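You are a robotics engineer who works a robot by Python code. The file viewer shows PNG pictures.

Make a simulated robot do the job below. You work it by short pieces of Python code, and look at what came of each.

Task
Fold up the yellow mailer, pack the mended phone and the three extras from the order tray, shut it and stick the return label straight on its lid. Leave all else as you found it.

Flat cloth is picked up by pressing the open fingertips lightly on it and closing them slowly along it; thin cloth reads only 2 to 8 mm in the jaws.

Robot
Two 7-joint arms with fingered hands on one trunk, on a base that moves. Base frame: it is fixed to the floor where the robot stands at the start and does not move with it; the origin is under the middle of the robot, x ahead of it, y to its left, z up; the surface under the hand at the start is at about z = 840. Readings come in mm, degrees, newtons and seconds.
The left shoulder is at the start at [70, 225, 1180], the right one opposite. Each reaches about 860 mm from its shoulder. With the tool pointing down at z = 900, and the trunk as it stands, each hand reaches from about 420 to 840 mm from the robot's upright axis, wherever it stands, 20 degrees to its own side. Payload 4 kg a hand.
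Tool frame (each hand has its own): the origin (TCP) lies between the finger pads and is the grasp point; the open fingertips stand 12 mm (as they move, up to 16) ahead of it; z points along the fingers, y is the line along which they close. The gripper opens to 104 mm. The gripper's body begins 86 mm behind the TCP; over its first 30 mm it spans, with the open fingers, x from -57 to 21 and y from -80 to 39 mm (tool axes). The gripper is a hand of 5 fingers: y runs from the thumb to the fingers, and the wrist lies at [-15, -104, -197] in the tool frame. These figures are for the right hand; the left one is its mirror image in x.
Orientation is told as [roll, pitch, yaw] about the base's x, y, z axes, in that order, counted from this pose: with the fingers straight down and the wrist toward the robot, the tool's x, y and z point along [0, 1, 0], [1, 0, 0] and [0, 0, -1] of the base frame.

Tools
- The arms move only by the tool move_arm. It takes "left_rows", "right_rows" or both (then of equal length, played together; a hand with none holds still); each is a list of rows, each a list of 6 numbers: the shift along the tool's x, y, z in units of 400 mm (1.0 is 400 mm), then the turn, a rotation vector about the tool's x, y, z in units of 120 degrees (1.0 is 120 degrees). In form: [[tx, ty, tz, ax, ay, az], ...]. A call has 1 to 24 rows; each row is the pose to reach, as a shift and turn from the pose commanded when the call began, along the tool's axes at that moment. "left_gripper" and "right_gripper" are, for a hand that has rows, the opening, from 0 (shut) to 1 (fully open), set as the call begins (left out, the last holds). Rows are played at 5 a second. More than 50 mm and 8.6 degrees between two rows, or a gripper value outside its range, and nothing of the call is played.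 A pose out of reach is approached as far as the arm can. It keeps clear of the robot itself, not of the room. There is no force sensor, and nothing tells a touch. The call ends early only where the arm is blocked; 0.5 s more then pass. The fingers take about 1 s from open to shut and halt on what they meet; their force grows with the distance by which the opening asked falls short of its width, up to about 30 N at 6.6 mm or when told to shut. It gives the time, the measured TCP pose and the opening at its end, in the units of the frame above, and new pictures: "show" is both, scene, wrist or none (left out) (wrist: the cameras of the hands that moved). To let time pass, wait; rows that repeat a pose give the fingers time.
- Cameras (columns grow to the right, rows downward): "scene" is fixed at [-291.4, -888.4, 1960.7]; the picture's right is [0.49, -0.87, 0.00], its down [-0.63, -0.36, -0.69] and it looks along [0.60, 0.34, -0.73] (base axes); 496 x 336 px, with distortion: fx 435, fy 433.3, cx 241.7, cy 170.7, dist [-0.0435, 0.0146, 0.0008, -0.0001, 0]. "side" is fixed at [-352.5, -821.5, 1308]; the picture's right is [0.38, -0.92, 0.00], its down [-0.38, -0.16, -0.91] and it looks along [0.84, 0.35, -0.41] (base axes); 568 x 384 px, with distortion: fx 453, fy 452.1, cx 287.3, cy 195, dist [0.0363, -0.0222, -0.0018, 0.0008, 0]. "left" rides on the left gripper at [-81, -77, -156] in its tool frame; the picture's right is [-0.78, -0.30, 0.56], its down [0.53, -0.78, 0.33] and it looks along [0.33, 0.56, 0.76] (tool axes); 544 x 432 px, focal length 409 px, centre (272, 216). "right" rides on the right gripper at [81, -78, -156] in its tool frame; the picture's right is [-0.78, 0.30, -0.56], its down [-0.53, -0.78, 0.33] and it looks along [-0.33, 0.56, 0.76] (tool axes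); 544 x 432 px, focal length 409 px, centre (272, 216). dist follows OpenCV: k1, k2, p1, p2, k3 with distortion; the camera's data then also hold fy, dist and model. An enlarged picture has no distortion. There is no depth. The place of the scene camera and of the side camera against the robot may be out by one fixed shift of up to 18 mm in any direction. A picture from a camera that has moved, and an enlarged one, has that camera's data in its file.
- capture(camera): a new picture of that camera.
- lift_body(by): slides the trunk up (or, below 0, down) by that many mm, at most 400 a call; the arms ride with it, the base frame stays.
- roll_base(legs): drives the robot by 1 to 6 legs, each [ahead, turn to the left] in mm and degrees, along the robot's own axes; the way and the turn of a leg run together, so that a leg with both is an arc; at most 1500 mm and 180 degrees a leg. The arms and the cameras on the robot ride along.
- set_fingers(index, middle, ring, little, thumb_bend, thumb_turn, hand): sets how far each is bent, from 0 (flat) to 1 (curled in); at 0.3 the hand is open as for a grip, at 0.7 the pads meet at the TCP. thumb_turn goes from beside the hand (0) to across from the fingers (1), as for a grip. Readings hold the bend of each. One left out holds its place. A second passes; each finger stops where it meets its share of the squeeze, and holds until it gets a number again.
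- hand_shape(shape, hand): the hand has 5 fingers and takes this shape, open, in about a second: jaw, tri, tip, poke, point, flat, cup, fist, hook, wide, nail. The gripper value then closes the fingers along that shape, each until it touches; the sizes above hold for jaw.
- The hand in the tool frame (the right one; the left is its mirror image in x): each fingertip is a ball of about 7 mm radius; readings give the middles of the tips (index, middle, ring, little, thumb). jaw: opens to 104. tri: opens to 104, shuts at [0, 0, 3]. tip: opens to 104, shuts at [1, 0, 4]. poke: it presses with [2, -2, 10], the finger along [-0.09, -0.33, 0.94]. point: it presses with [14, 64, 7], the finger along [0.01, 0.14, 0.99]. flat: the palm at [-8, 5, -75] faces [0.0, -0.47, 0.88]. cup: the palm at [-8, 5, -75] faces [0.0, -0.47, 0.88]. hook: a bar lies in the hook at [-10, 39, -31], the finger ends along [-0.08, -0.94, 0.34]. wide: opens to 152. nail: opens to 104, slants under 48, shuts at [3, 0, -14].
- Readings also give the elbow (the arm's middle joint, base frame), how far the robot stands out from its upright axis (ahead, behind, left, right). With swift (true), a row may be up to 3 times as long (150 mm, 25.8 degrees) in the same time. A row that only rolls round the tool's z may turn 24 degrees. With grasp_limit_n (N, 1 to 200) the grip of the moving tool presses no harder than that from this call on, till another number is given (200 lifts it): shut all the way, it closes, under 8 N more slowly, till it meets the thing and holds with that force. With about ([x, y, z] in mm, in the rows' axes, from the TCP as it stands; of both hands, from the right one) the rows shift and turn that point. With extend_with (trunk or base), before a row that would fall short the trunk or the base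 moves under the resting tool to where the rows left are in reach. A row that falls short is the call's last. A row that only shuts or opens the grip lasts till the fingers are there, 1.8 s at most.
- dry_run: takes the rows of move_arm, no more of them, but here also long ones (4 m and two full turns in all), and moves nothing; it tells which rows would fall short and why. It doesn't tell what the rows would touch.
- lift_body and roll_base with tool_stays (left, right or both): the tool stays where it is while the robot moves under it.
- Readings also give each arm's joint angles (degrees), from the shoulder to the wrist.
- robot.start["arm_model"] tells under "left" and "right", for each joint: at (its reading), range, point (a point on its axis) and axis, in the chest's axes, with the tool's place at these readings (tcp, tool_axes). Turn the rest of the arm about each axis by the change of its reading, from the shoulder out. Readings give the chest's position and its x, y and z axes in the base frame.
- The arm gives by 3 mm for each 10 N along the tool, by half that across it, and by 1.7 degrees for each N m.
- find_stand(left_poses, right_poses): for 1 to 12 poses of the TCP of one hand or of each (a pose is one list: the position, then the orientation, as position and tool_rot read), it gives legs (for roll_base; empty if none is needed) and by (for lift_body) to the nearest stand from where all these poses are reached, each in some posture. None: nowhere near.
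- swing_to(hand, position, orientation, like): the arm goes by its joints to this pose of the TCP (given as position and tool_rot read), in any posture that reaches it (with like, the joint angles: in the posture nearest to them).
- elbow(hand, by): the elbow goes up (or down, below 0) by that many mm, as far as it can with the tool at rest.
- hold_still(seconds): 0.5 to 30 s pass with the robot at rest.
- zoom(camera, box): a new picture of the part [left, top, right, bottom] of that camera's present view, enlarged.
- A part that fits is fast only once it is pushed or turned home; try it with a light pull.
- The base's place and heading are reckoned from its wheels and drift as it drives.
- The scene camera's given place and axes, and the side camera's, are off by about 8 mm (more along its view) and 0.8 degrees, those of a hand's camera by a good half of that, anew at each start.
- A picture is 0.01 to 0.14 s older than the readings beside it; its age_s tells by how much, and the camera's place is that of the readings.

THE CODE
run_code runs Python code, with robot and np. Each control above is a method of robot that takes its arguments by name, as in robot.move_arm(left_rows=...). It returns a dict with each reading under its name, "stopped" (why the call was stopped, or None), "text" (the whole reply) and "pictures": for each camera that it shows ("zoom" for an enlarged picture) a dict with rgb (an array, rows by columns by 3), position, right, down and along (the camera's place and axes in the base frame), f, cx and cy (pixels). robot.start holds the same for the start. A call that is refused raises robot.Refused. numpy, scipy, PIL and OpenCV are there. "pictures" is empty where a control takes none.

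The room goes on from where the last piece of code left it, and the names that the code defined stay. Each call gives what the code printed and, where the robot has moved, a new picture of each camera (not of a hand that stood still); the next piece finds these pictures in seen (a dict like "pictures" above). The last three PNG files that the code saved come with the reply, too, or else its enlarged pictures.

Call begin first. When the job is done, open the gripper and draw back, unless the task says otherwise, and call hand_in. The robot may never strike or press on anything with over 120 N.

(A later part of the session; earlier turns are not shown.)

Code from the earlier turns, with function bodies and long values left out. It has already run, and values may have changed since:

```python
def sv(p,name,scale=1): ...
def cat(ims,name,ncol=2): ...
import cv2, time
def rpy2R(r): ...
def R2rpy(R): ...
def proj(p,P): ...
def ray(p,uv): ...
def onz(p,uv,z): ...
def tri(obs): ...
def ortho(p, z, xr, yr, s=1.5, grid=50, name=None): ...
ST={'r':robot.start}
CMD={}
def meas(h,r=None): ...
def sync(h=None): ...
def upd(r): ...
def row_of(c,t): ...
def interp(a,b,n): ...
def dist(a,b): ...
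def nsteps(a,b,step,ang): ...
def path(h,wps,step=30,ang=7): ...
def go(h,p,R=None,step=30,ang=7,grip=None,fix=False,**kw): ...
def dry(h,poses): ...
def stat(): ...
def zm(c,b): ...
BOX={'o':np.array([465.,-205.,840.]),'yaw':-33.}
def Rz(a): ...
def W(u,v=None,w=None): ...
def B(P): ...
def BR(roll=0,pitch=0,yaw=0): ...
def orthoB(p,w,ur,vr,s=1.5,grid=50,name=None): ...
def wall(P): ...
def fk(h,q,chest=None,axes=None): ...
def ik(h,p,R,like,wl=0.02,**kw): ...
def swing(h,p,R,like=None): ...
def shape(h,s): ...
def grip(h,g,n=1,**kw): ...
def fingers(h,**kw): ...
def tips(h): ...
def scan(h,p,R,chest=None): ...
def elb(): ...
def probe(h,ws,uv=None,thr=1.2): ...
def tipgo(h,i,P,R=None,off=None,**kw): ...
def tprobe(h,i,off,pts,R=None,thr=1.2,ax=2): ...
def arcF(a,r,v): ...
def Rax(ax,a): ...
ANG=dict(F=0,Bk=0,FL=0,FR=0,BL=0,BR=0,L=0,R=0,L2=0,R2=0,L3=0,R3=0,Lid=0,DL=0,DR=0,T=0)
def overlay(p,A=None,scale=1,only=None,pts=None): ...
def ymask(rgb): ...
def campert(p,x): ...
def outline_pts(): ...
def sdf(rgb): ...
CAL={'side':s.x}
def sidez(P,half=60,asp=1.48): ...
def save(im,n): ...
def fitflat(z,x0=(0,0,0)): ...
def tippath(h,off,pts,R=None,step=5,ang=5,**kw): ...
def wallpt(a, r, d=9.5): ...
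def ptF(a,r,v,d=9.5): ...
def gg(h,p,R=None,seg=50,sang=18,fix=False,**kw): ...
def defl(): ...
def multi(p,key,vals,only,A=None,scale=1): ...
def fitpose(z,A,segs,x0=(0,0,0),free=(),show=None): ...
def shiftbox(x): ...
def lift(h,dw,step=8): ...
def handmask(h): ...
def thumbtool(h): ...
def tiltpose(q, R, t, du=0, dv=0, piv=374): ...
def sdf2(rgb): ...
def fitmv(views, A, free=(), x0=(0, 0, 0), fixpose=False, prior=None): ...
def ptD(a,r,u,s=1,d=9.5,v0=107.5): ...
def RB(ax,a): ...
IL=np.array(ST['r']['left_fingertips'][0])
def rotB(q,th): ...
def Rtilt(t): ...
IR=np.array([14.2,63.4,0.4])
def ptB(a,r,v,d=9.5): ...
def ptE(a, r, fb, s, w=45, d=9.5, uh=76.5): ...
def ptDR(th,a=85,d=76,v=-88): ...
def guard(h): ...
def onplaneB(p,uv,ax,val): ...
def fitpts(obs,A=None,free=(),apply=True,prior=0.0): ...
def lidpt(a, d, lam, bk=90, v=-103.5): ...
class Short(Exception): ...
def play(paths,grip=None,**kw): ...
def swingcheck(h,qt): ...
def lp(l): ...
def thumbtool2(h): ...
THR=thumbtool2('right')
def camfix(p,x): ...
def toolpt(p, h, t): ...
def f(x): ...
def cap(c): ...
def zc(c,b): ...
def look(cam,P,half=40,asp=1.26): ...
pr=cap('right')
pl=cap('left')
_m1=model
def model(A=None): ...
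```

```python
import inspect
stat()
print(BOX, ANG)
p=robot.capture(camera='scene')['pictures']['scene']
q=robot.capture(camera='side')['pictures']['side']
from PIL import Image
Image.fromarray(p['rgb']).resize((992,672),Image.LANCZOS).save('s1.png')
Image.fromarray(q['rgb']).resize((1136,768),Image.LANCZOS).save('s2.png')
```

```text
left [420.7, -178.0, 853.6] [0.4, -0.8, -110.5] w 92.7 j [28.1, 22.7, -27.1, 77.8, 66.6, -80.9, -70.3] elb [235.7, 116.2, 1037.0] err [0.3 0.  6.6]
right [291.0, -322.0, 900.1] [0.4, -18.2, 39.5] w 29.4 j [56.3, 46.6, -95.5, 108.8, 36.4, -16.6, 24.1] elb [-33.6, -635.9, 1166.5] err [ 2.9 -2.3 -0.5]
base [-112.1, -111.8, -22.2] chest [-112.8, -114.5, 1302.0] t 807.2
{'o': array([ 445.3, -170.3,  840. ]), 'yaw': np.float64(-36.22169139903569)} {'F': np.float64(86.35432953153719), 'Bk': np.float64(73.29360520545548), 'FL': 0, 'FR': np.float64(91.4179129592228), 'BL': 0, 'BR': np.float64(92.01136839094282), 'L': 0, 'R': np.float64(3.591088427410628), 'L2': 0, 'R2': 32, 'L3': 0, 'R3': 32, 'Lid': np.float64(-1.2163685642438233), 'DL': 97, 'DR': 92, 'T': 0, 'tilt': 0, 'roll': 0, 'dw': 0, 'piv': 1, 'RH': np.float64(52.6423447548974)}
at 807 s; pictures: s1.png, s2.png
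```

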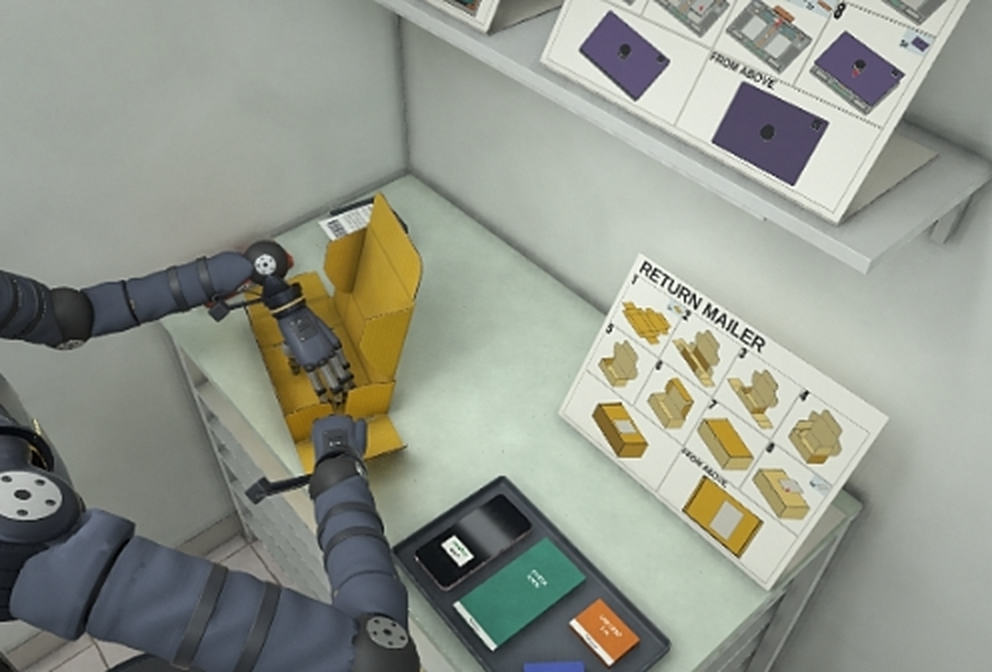

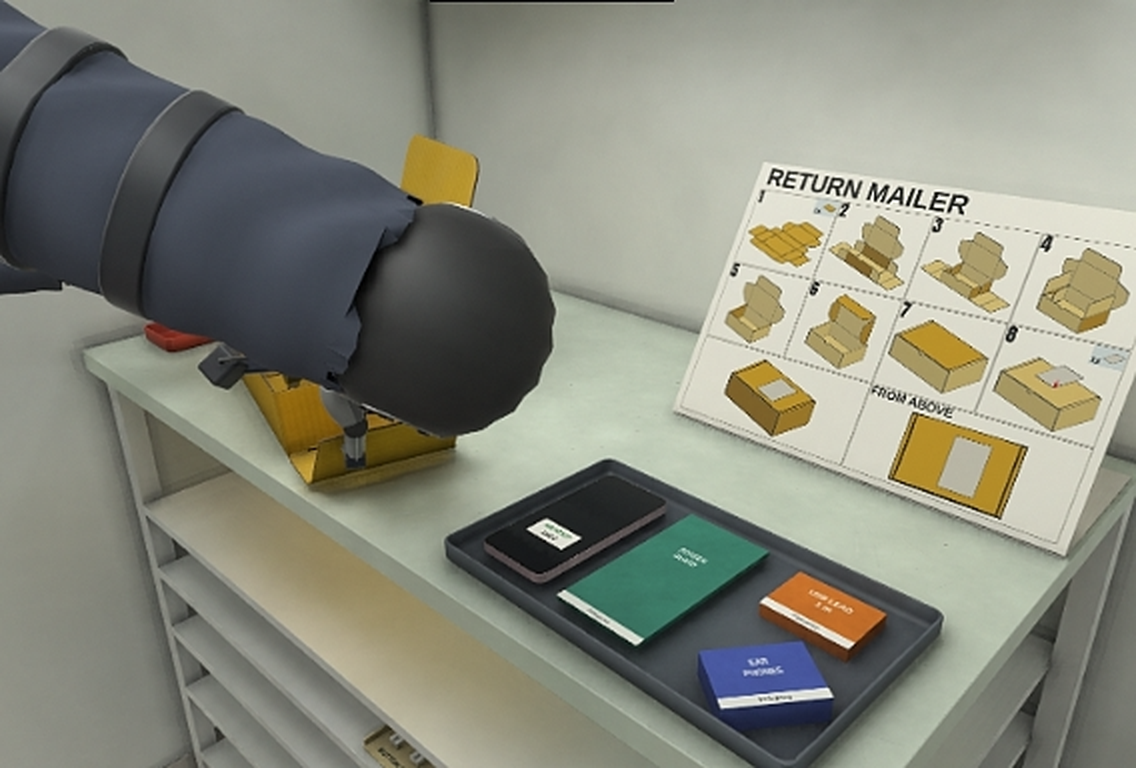

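```python
pr=cap('right'); pl=cap('left'); ps=sidez(W(0,-200,40),60)
cat([overlay(pr,scale=1.5),overlay(pl,scale=1.5)],'a.png')
cat([overlay(ps),ps['rgb']],'b.png')
print(tips('right'))
```

```text
[[ 268.2 -335.7  947.6]
 [ 276.8 -345.7  947.3]
 [ 283.1 -359.6  950.3]
 [ 289.7 -369.3  956.3]
 [ 264.3 -343.2  903.9]]
at 807 s; pictures: a.png, b.png
```

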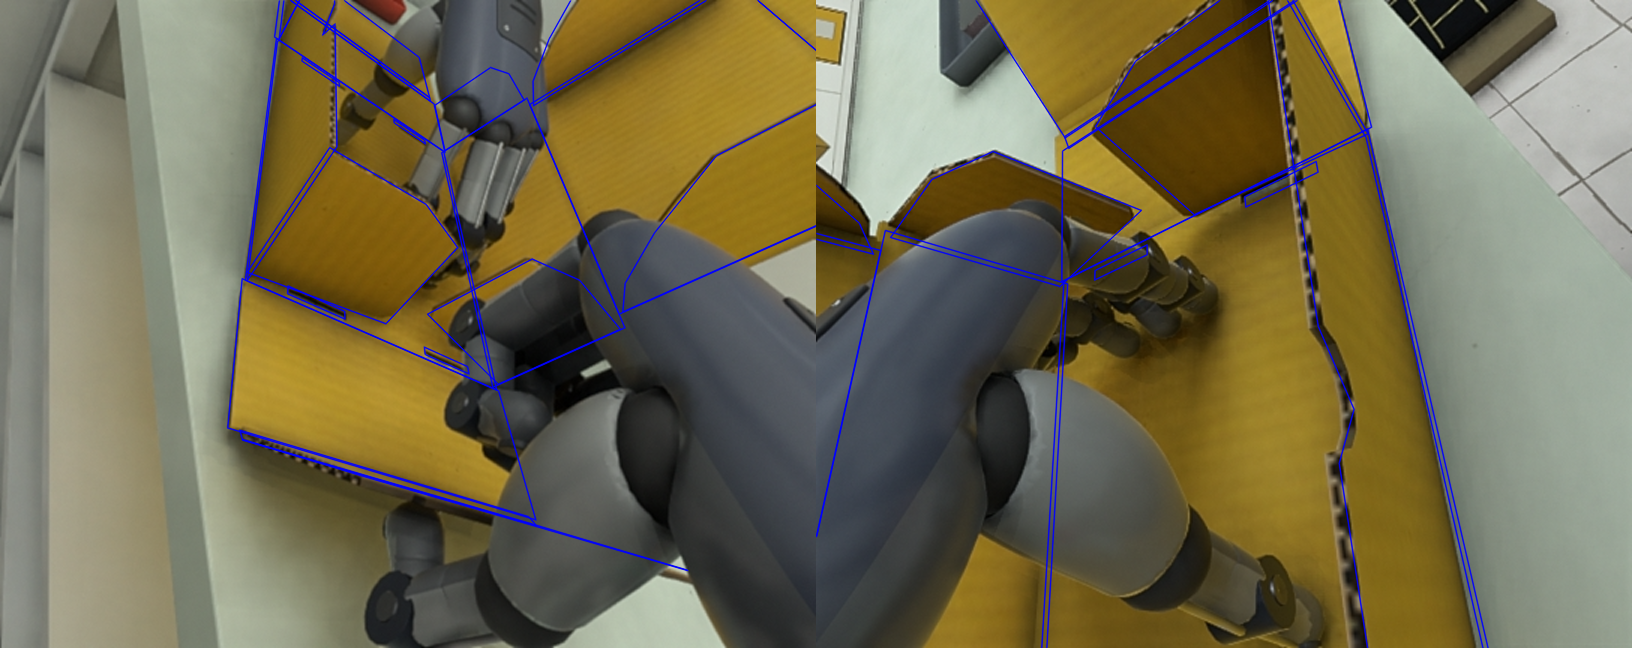

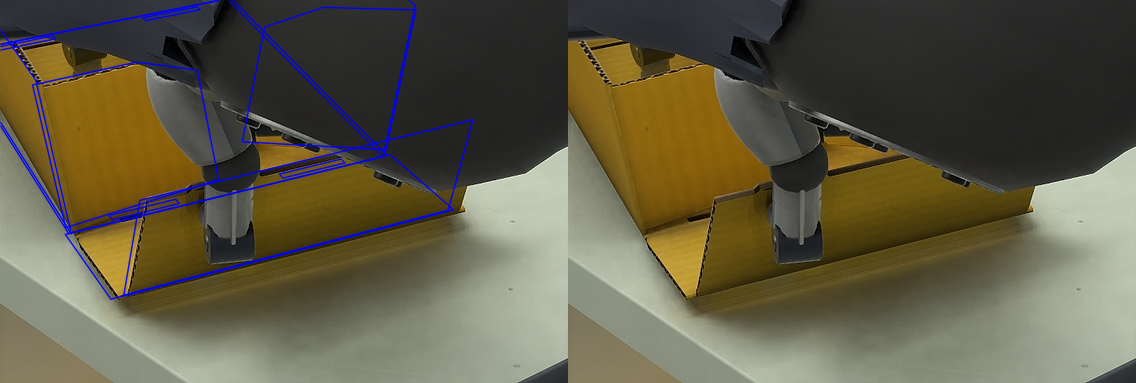

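```python
sync('right')
Rr=BR(0,-22,75)
tippath('right',THR,[ptD(a,68,-45,-1,v0=198) for a in (60,70,80,90)],Rr,step=6)
p1=cap('right'); s1=sidez(W(0,-200,40),60); print(defl())
tippath('right',THR,[ptD(a,68,-45,-1,v0=198) for a in (100,112)],Rr,step=6)
p2=cap('right'); s2=sidez(W(0,-200,40),60); print(defl())
cat([overlay(p1,{'RH':90}),overlay(s1,{'RH':90}),overlay(p2,{'RH':112}),overlay(s2,{'RH':112})],'a.png')
```

```text
[array([-0.1, -1.2,  5.8]), array([-2.6, -1.9,  1.3])]
[array([2.1, 0.9, 6.8]), array([-0.4, -0. , -1.8])]
at 811 s; pictures: scene, right, side, a.png
```

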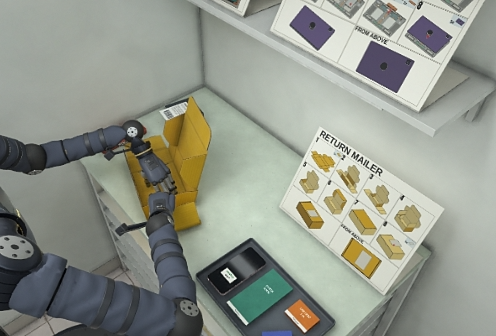

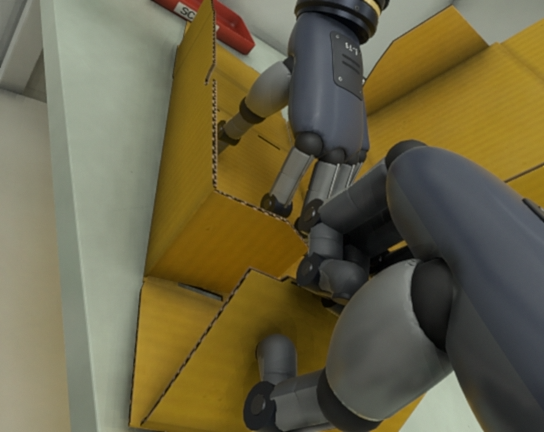

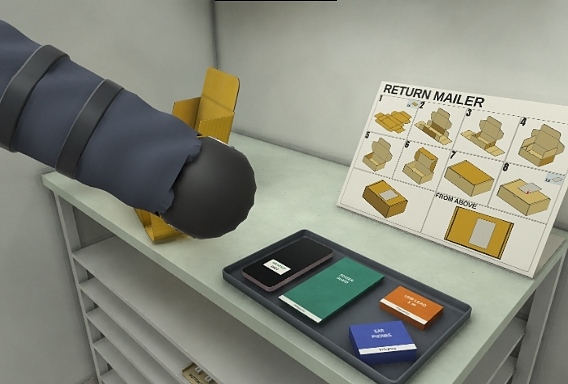

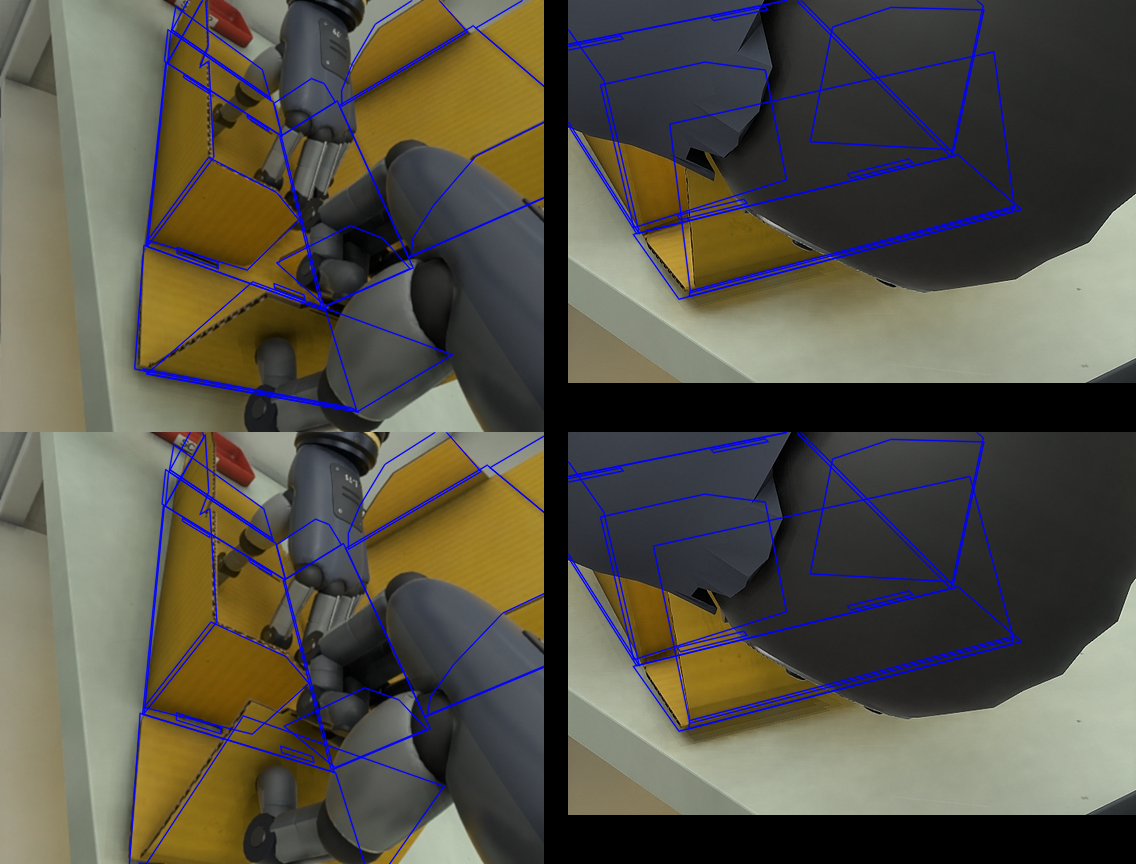

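```python
upd(robot.elbow(hand='right',by=60))
tippath('right',THR,[ptD(a,68,-45,-1,v0=198) for a in (112,121,130)],[BR(0,p,75) for p in (-28,-33,-38)],step=6)
p1=cap('right'); s1=sidez(W(0,-200,40),60); l1=cap('left'); print(defl())
tippath('right',THR,[ptD(a,67,-45,-1,v0=198) for a in (139,148)],[BR(0,p,75) for p in (-43,-47)],step=6)
p2=cap('right'); s2=sidez(W(0,-200,40),60); l2=cap('left'); print(defl())
cat([overlay(p1,{'RH':130}),overlay(s1,{'RH':130}),l1['rgb'],overlay(p2,{'RH':148}),overlay(s2,{'RH':148}),l2['rgb']],'a.png',3); stat()
```

```text
[array([2.4, 0.5, 6.7]), array([-2.4,  0.5, -0.9])]
[array([2.4, 0.8, 6.5]), array([-1.9, -0.5, -0.6])]
left [422.8, -178.8, 853.5] [0.6, -0.9, -110.1] w 94.6 j [28.2, 22.8, -27.0, 77.7, 66.6, -80.8, -70.3] elb [232.6, 112.6, 1040.8] err [ 2.4 -0.8  6.5]
right [345.9, -242.1, 897.9] [-0.4, -46.9, 39.4] w 29.5 j [22.5, 29.8, -61.9, 92.3, -25.8, 9.4, 58.7] elb [-76.5, -533.7, 1032.8] err [-1.9  0.7 -0.6]
base [-112.1, -111.8, -22.2] chest [-112.9, -116.2, 1301.8] t 814.9
at 815 s; pictures: scene, right, side, a.png
```

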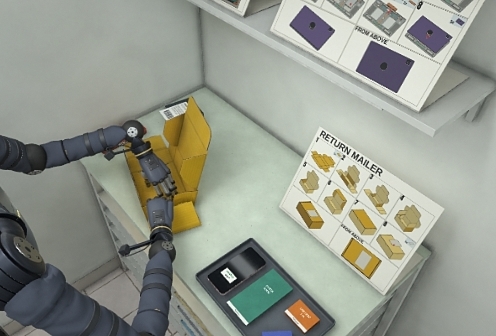

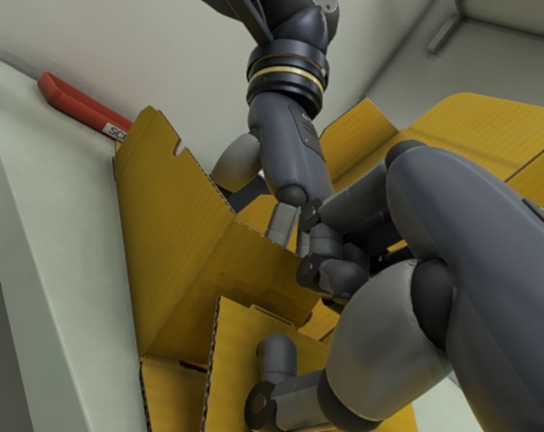

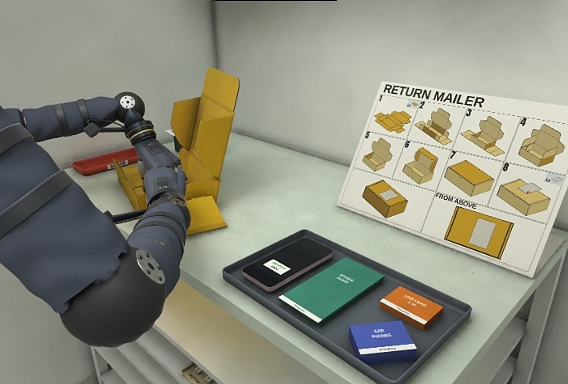

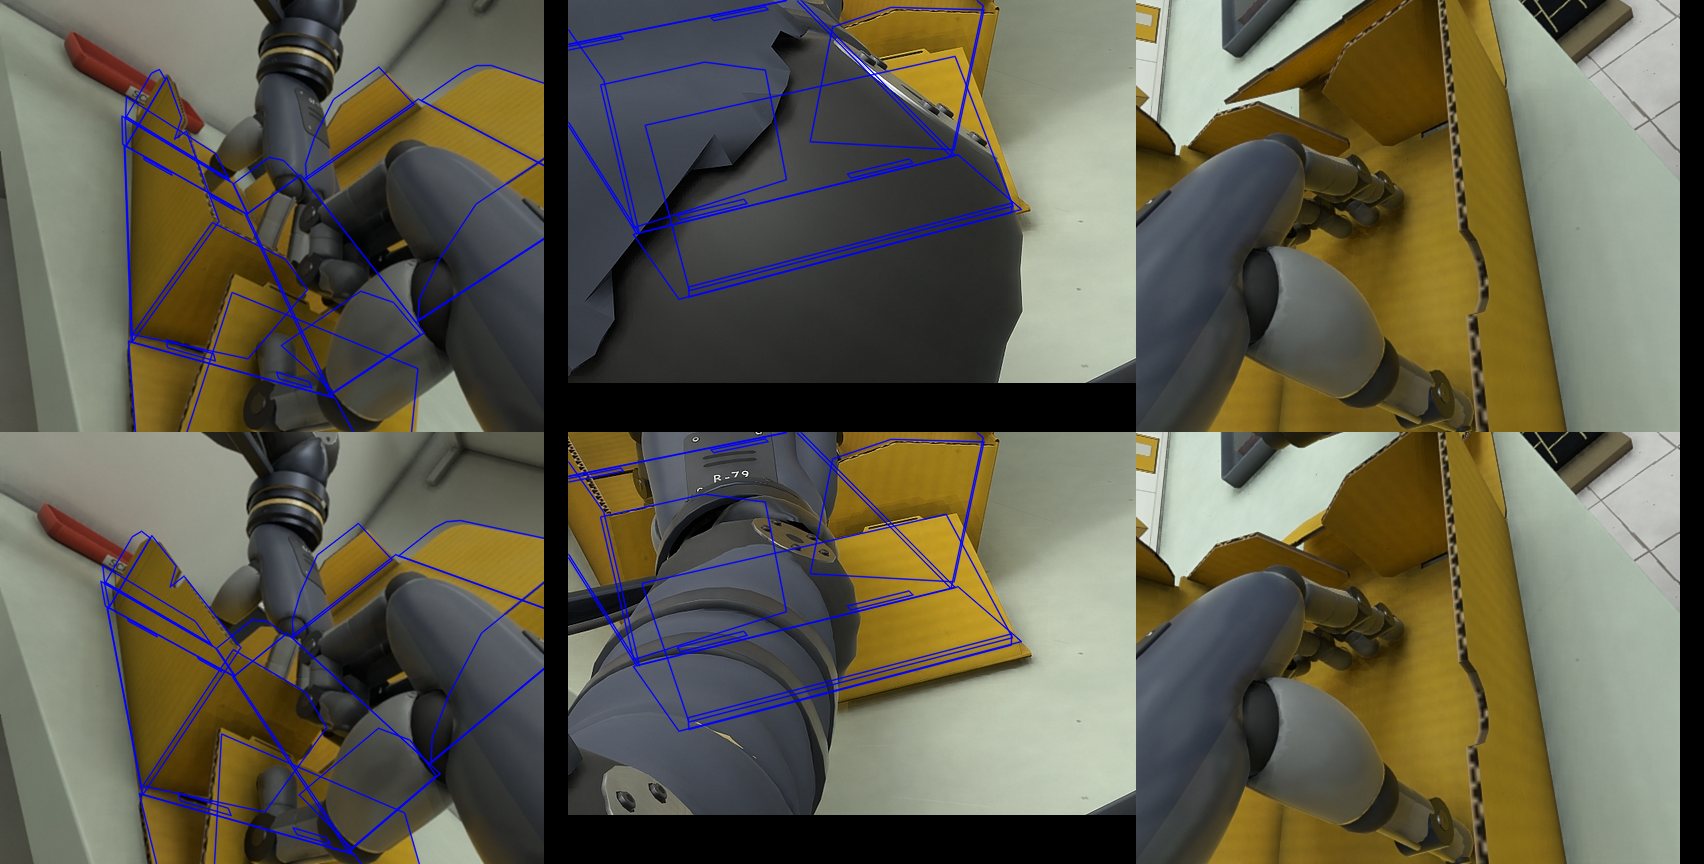

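```python
print(B(tips('right')).round())
upd(robot.hold_still(seconds=3))
tippath('right',THR,[ptD(a,68,-45,-1,v0=198) for a in (130,112,95,78,68)],[BR(0,p,75) for p in (-38,-30,-25,-22,-22)],step=8)
upd(robot.hold_still(seconds=1))
p2=cap('right'); s2=sidez(W(0,-200,40),60); l2=cap('left'); print(defl())
cat([multi(p2,'RH',[80,95,110],['R3'],A={'R':0},scale=1.5) if 'R3' in model() else p2['rgb'],s2['rgb'],l2['rgb']],'a.png',3); print(model().keys())
```

```text
[[ -54. -160.   87.]
 [ -41. -163.   87.]
 [ -28. -172.   88.]
 [ -18. -178.   93.]
 [ -46. -146.   45.]]
[array([2.4, 0.5, 6.7]), array([-2.8,  0.2, -1.7])]
dict_keys(['base', 'F', 'Bk', 'Lid', 'T', 'FL', 'BL', 'DL', 'L', 'L2', 'L3', 'slotL1', 'slotL-1', 'FR', 'BR', 'DR', 'R', 'R2', 'R3', 'slotR1', 'slotR-1'])
at 823 s; pictures: scene, right, side
```

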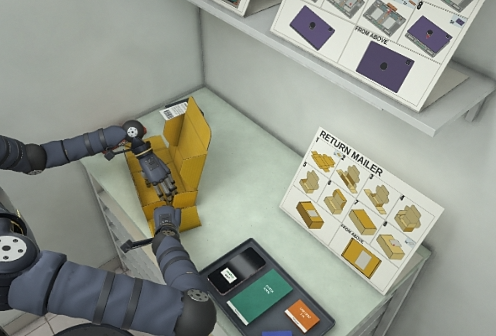

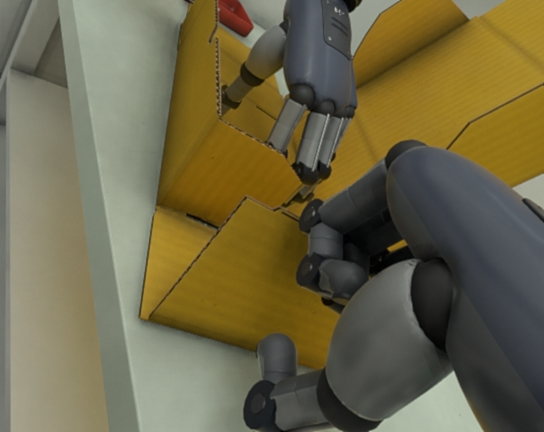

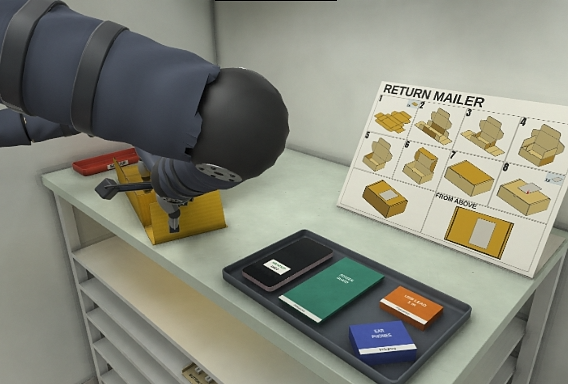

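```python
cat([multi(p2,'RH',[100,110,120],['R3','R'],A={'R':0},scale=1.5),cv2.resize(multi(s2,'RH',[100,110,120],['R3','R'],A={'R':0}),None,fx=1.4,fy=1.4)],'a.png',2)
Image.fromarray(overlay(l2,{'RH':110,'R':0},scale=1.5)).save('b.png')
print(model({'RH':110,'R':0})['R3'].round(1), model({'RH':110,'R':0})['R2'].round(1),model()['BR'].round(), model()['DR'].round(), model()['FR'].round())
```

```text
[[ -73.5 -198.8    6.7]
 [ -71.  -172.8   78.1]
 [  71.  -172.8   78.1]
 [  73.5 -198.8    6.7]] [[ -73.5 -195.3    2.8]
 [ -73.5 -199.     8.1]
 [  73.5 -199.     8.1]
 [  73.5 -195.3    2.8]] [[  77. -116.    5.]
 [   8. -113.   25.]
 [  25. -113.   80.]
 [  53. -114.   84.]
 [  98. -116.   74.]] [[  99. -106.   78.]
 [  83. -105.   92.]
 [  68. -105.  120.]
 [  55. -104.  160.]
 [  71. -104.  210.]
 [ 143. -106.  212.]] [[ -77. -116.    5.]
 [  -5. -114.    9.]
 [  -9. -114.   66.]
 [ -35. -114.   77.]
 [ -81. -116.   77.]]
at 823 s; pictures: a.png, b.png
```

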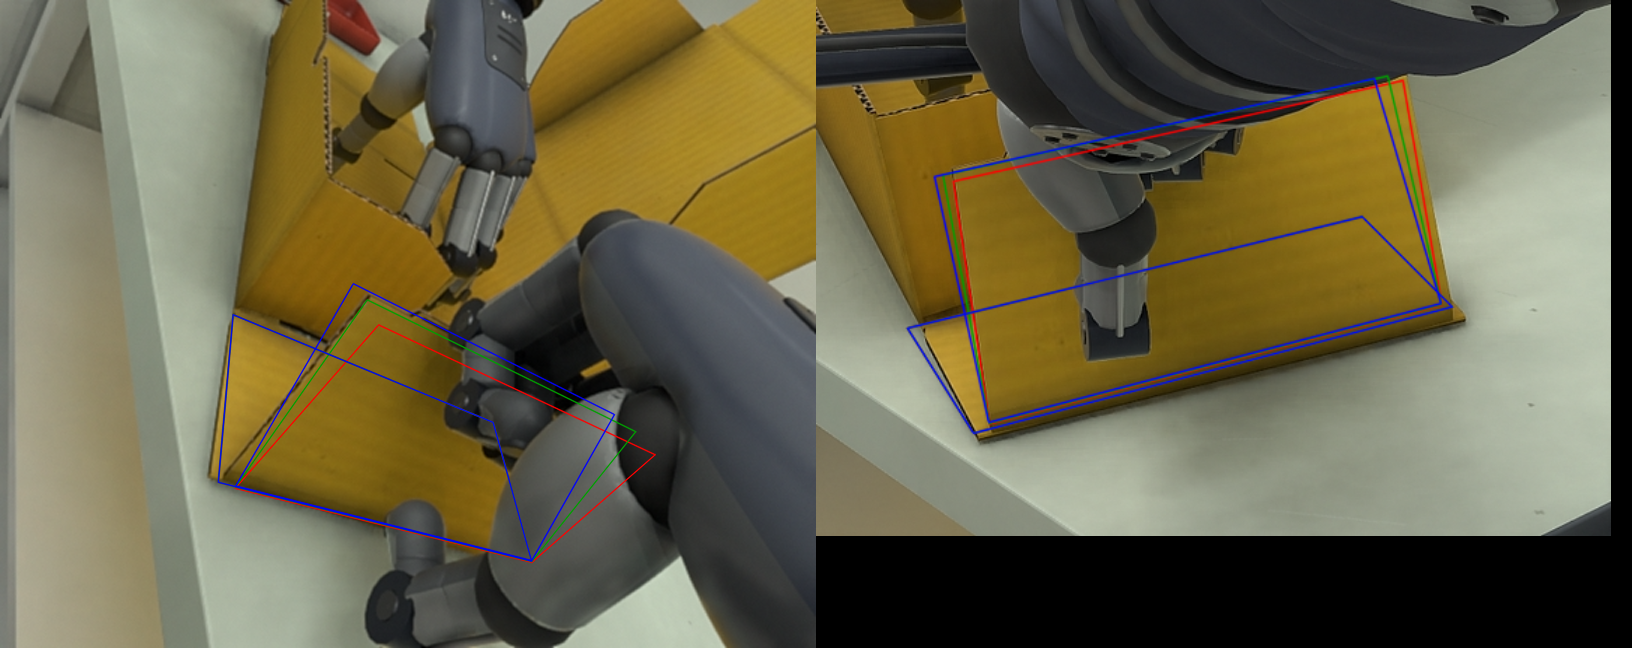

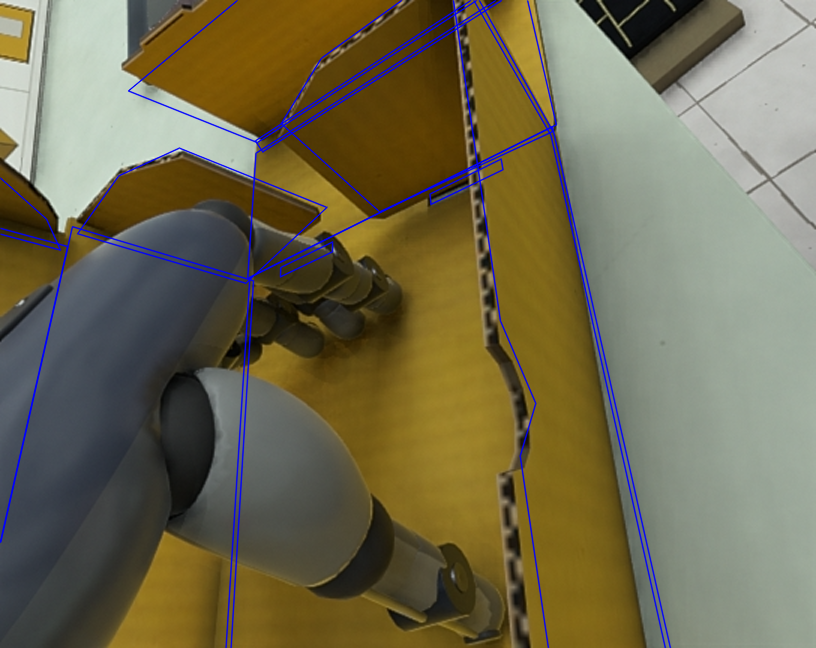

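```python
ANG.update(RH=112,R=1)
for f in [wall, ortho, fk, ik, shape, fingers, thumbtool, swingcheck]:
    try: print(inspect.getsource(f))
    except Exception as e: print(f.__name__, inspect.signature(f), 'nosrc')
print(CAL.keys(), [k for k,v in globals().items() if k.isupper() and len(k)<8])
def orthoF(p,w,o,yaw,ur,vr,s=1.0,grid=50):
    b=dict(BOX); BOX['o']=np.array(o,float); BOX['yaw']=yaw
    try: im=orthoB(p,w,ur,vr,s,grid)
    finally: BOX.update(b)
    return im
ps=cap('scene'); pd=cap('side')
BEN=([445,-170,840],-21)
cat([orthoF(ps,0,*BEN,(-250,450),(-750,500),1.0),orthoF(pd,0,*BEN,(-250,450),(-750,500),1.0)],'a.png',1)
```

```text
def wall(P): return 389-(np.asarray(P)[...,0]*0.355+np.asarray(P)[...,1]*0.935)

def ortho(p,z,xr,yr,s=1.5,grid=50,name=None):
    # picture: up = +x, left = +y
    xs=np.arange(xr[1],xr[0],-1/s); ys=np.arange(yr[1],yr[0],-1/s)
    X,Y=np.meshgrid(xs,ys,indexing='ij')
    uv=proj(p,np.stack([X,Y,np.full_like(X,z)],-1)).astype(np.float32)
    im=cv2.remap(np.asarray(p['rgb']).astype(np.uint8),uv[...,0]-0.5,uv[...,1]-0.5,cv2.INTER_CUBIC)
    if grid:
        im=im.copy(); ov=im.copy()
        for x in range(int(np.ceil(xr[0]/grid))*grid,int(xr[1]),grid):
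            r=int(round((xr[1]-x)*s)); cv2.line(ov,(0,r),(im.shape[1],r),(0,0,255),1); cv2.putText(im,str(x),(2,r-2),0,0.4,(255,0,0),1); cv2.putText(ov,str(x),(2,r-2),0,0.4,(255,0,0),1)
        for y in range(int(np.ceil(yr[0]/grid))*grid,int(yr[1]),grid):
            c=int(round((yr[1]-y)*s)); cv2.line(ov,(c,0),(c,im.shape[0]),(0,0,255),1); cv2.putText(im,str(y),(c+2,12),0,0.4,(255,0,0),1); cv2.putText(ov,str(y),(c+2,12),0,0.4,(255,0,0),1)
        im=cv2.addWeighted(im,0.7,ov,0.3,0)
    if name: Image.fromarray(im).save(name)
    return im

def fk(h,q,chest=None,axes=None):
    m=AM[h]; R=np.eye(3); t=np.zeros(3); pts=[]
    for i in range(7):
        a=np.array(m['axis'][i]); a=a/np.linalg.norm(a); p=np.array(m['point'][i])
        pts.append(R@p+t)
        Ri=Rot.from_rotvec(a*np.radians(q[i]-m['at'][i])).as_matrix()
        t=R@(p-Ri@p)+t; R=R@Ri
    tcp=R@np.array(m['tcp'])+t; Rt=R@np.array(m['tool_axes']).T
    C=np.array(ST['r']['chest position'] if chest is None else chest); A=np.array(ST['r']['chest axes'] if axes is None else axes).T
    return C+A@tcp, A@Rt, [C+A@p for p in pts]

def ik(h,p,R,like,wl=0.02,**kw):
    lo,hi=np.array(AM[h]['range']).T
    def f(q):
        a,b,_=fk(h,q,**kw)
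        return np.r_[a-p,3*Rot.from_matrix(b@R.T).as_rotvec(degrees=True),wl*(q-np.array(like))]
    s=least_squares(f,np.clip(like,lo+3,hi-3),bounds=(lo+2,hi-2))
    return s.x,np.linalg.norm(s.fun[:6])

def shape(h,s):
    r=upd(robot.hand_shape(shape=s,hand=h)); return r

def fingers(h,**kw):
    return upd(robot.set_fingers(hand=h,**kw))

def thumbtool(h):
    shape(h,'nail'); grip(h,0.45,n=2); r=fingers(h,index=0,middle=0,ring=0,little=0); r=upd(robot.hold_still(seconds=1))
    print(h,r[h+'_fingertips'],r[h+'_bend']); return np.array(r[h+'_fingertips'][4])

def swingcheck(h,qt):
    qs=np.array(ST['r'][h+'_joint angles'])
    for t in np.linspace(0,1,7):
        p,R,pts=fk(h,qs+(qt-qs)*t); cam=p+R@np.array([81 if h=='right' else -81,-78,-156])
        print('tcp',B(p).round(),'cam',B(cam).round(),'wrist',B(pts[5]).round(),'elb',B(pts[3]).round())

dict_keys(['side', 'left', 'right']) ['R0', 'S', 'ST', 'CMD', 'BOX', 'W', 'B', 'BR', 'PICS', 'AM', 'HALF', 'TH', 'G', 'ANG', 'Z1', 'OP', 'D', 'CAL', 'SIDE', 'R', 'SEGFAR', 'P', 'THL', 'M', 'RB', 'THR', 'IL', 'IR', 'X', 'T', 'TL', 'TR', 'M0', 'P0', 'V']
at 823 s; pictures: a.png
```

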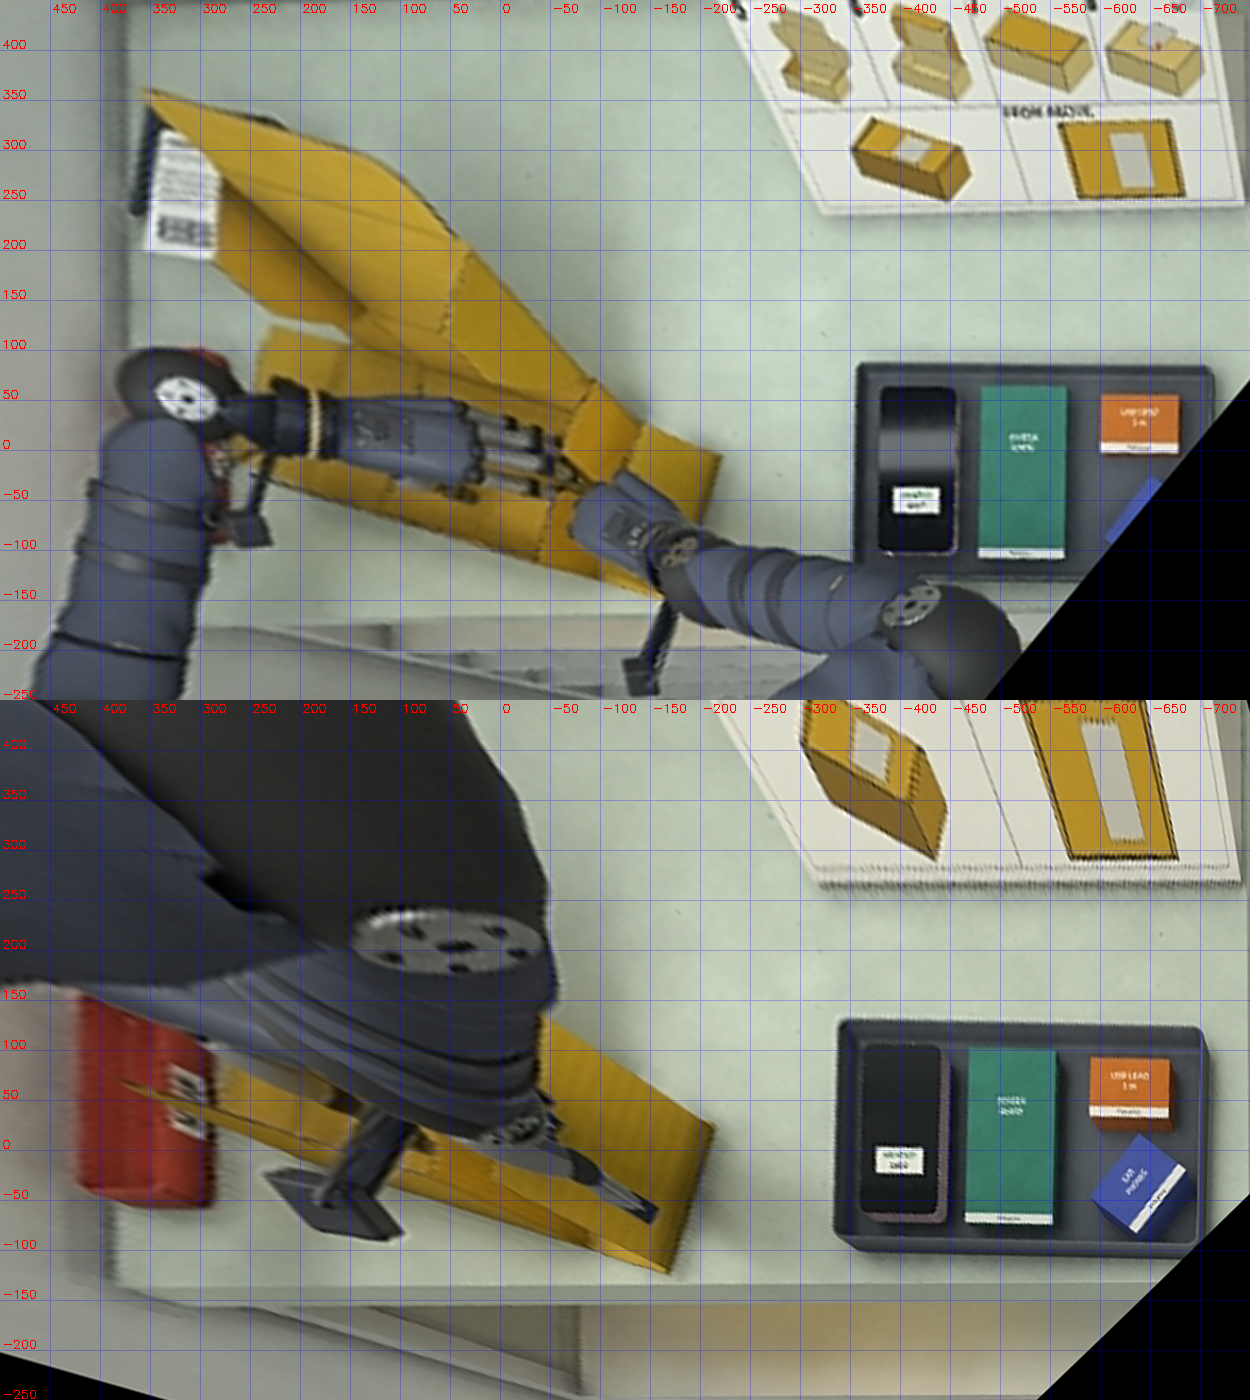

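```python
sync('right')
p,R=CMD['right']; q=B(p)
gg('right',W(q[0],q[1]-40,q[2]+45),R)
shape('right','point'); print(ST['r']['right_fingertips'], IR, IL)
sync('left')
lift('left',25)
grip('left',0.55,n=3)
q=B(CMD['left'][0]); print(q)
gg('left',W(-25,-10,120),CMD['left'][1])
stat()
scan('left',W(-8,25,12),BR(0,0,0))
```

```text
[[14.9, 65.7, -1.1], [-9.9, -8.0, -52.4], [-25.0, -11.6, -57.4], [-38.2, -10.8, -61.3], [18.7, 32.7, -27.4]] [14.2 63.4  0.4] [-6.3 43.9  4.3]
[-14.2 -21.5  38.5]
left [419.8, -164.8, 954.1] [0.1, -0.1, -110.3] w 57.6 j [32.0, 26.5, -23.5, 91.1, 69.7, -92.4, -58.3] elb [253.2, 129.5, 1056.0] err [ 0.6 -1.2 -5.9]
right [272.7, -341.6, 942.5] [-0.5, -21.9, 39.1] w 0.2 j [74.3, 52.3, -113.9, 116.8, -2.9, -11.5, 70.9] elb [-33.8, -658.1, 1233.4] err [-0.4 -0.5 -0.7]
base [-112.1, -111.8, -22.2] chest [-110.5, -116.2, 1301.5] t 830.9
left [ 12. -22.  22.  99.  -2. -73. -39.] err 0.3 elb [-359. -143.  163.] wall 432.0
left [  8.   0.  -0. 100.   9. -71. -14.] err 0.0 elb [-406.  -33.  137.] wall 314.0
left [ 16.  29. -30. 100.  21. -63.  19.] err 0.0 elb [-411.  121.  183.] wall 165.0
left [ 34.  44. -60. 100.  26. -54.  43.] err 0.0 elb [-377.  196.  259.] wall 101.0
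left [ 55.  48. -90. 100.  27. -46.  62.] err 0.0 elb [-334.  222.  327.] wall 87.0
left [  77.   44. -120.   99.   24.  -39.   85.] err 0.0 elb [-285.  219.  396.] wall 104.0
at 831 s; pictures: scene, right, left, side
```

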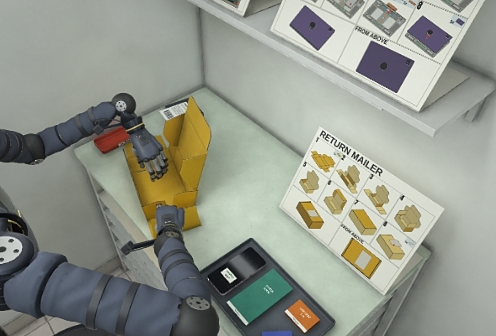

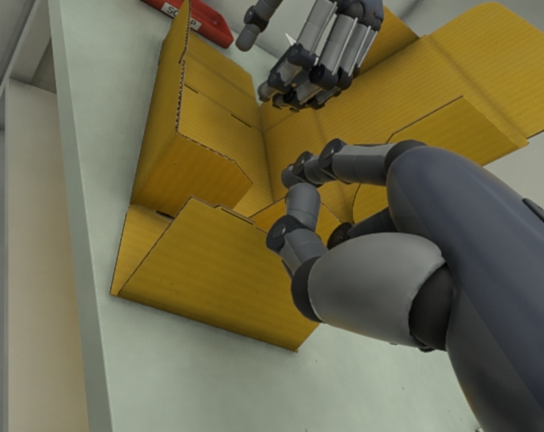

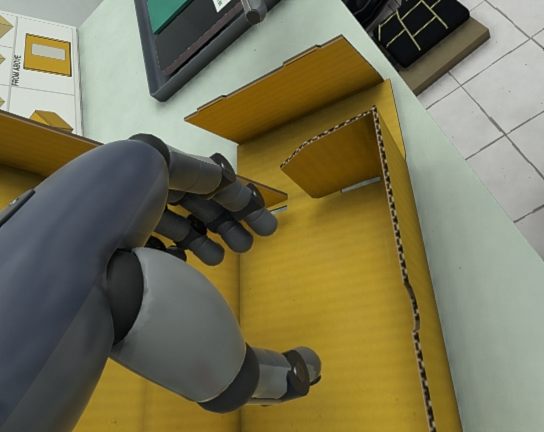

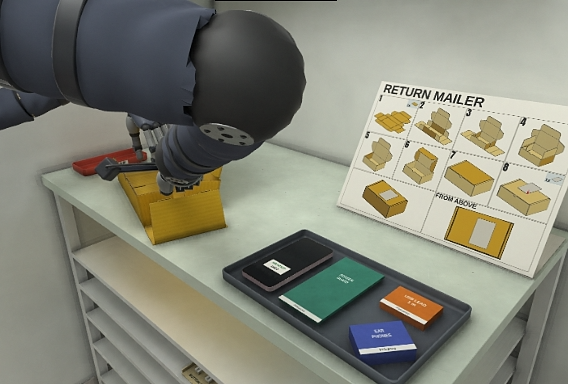

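```python
sync('left')
gg('left',W(-20,20,120),BR(0,0,-5),fix=True)
pl=cap('left'); pr=cap('right')
cat([overlay(pl,scale=1.5),overlay(pr,scale=1.5)],'a.png'); stat(); print(elb())
```

```text
left [441.0, -142.2, 961.6] [-0.1, -0.1, -41.0] w 57.6 j [16.5, 21.7, -15.1, 113.4, 25.1, -84.4, 5.9] elb [181.2, 133.7, 1011.4] err [0.  0.2 1.6]
right [272.8, -341.7, 942.4] [-0.5, -21.9, 39.1] w 0.2 j [73.9, 52.3, -113.7, 116.6, -3.0, -11.5, 70.9] elb [-37.6, -660.2, 1235.6] err [-0.3 -0.6 -0.8]
base [-112.1, -111.8, -22.2] chest [-110.3, -115.9, 1304.0] t 835.8
200
at 836 s; pictures: scene, left, side, a.png
```

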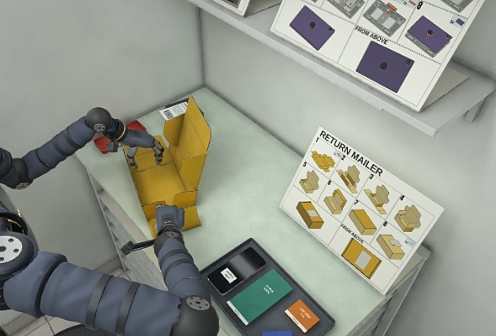

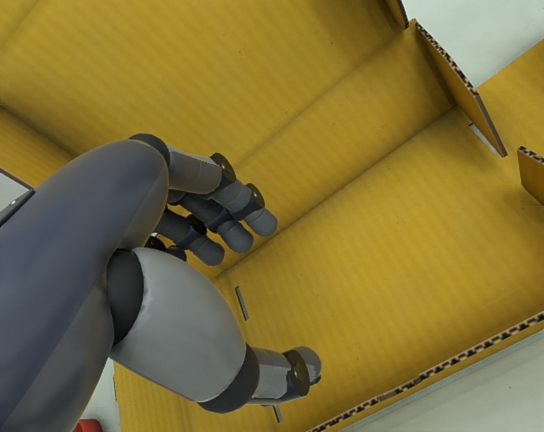

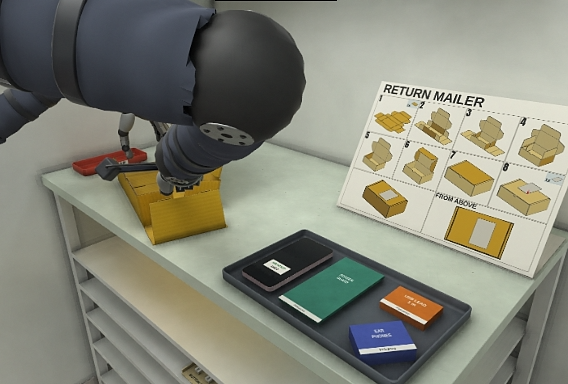

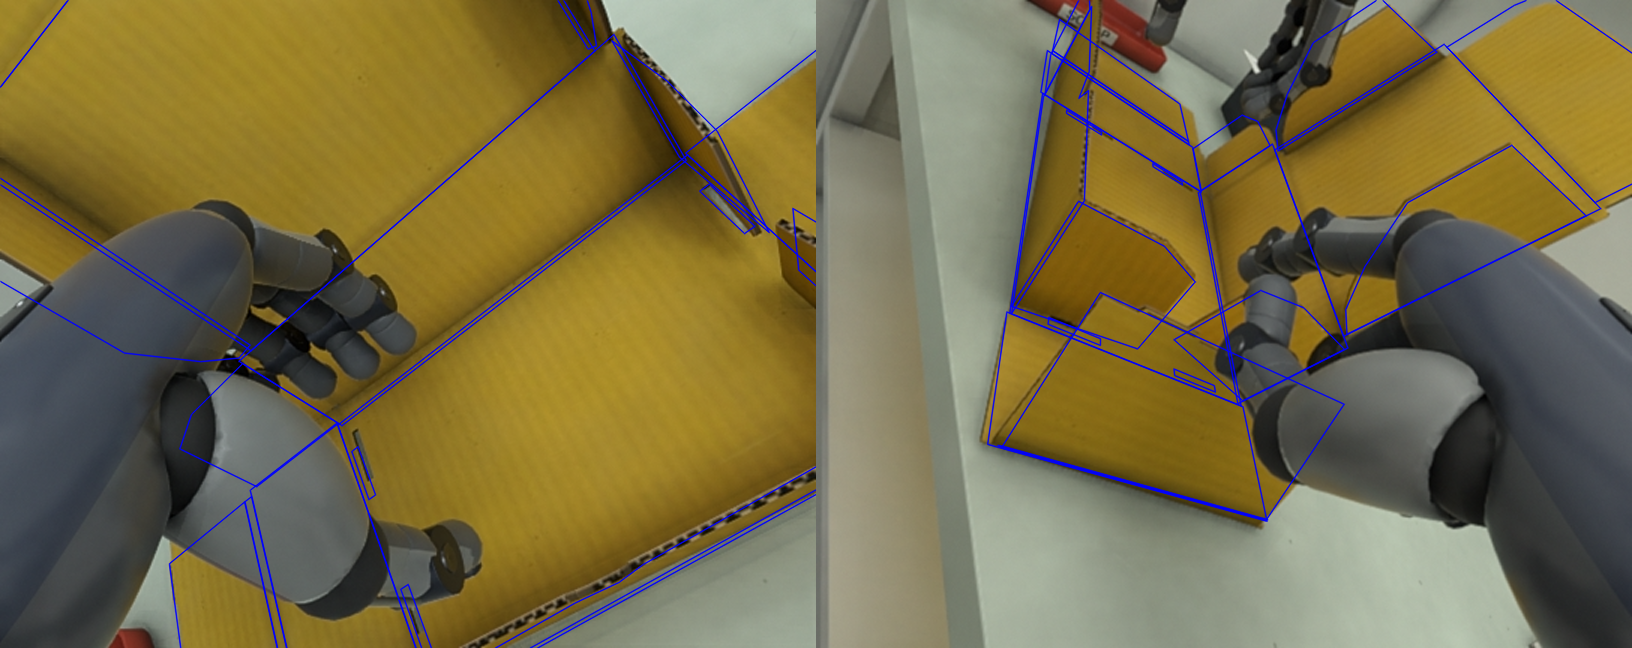

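```python
go('left',W(-3,25,30),BR(0,0,-3),step=15)
go('left',W(-3,25,6.5),step=5)
print(defl(), ST['r']['left_fingertips'])
sync('right'); IR=np.array(ST['r']['right_fingertips'][0]); print(IR)
Rp=BR(0,-25,82)
tipgo('right',0,W(-20,-235,115),Rp,off=IR)
tipgo('right',0,W(-20,-232,60),Rp,off=IR,step=15)
tipgo('right',0,W(-20,-224,14),Rp,off=IR,step=10,fix=True)
print(B(tips('right')).round(1)); stat()
pr=cap('right'); z=look('right',W(-20,-205,8),60); s=sidez(W(-20,-205,10),35)
cat([overlay(pr),z['rgb'],s['rgb']],'a.png',3)
```

```text
[array([ 1. , -0.4,  7.7]), array([ 0.8, -0.5,  0. ])] [[-5.7, 35.0, 3.6], [11.2, 34.8, 3.2], [28.2, 36.2, -0.3], [41.6, 38.3, -12.1], [-0.3, -36.9, 3.4]]
[14.3 63.   0.1]
[[ -20.1 -223.2   14.7]
 [  -8.2 -313.7   36.7]
 [   6.4 -318.7   39.8]
 [  17.2 -324.1   43.7]
 [ -29.5 -262.2   25.9]]
left [458.1, -148.8, 854.2] [0.1, -0.2, -39.4] w 56.7 j [12.0, 19.2, -17.7, 97.8, 20.6, -65.8, 2.7] elb [156.9, 128.7, 998.4] err [ 0.4 -0.4  7.7]
right [267.6, -389.4, 828.0] [0.0, -25.2, 45.7] w 0.2 j [49.3, 49.9, -97.2, 90.2, -4.0, 15.5, 54.3] elb [-63.9, -635.9, 1154.7] err [0.4 0.8 0.5]
base [-112.1, -111.8, -22.2] chest [-113.0, -115.1, 1302.1] t 843.6
at 844 s; pictures: scene, right, left, side, a.png
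```

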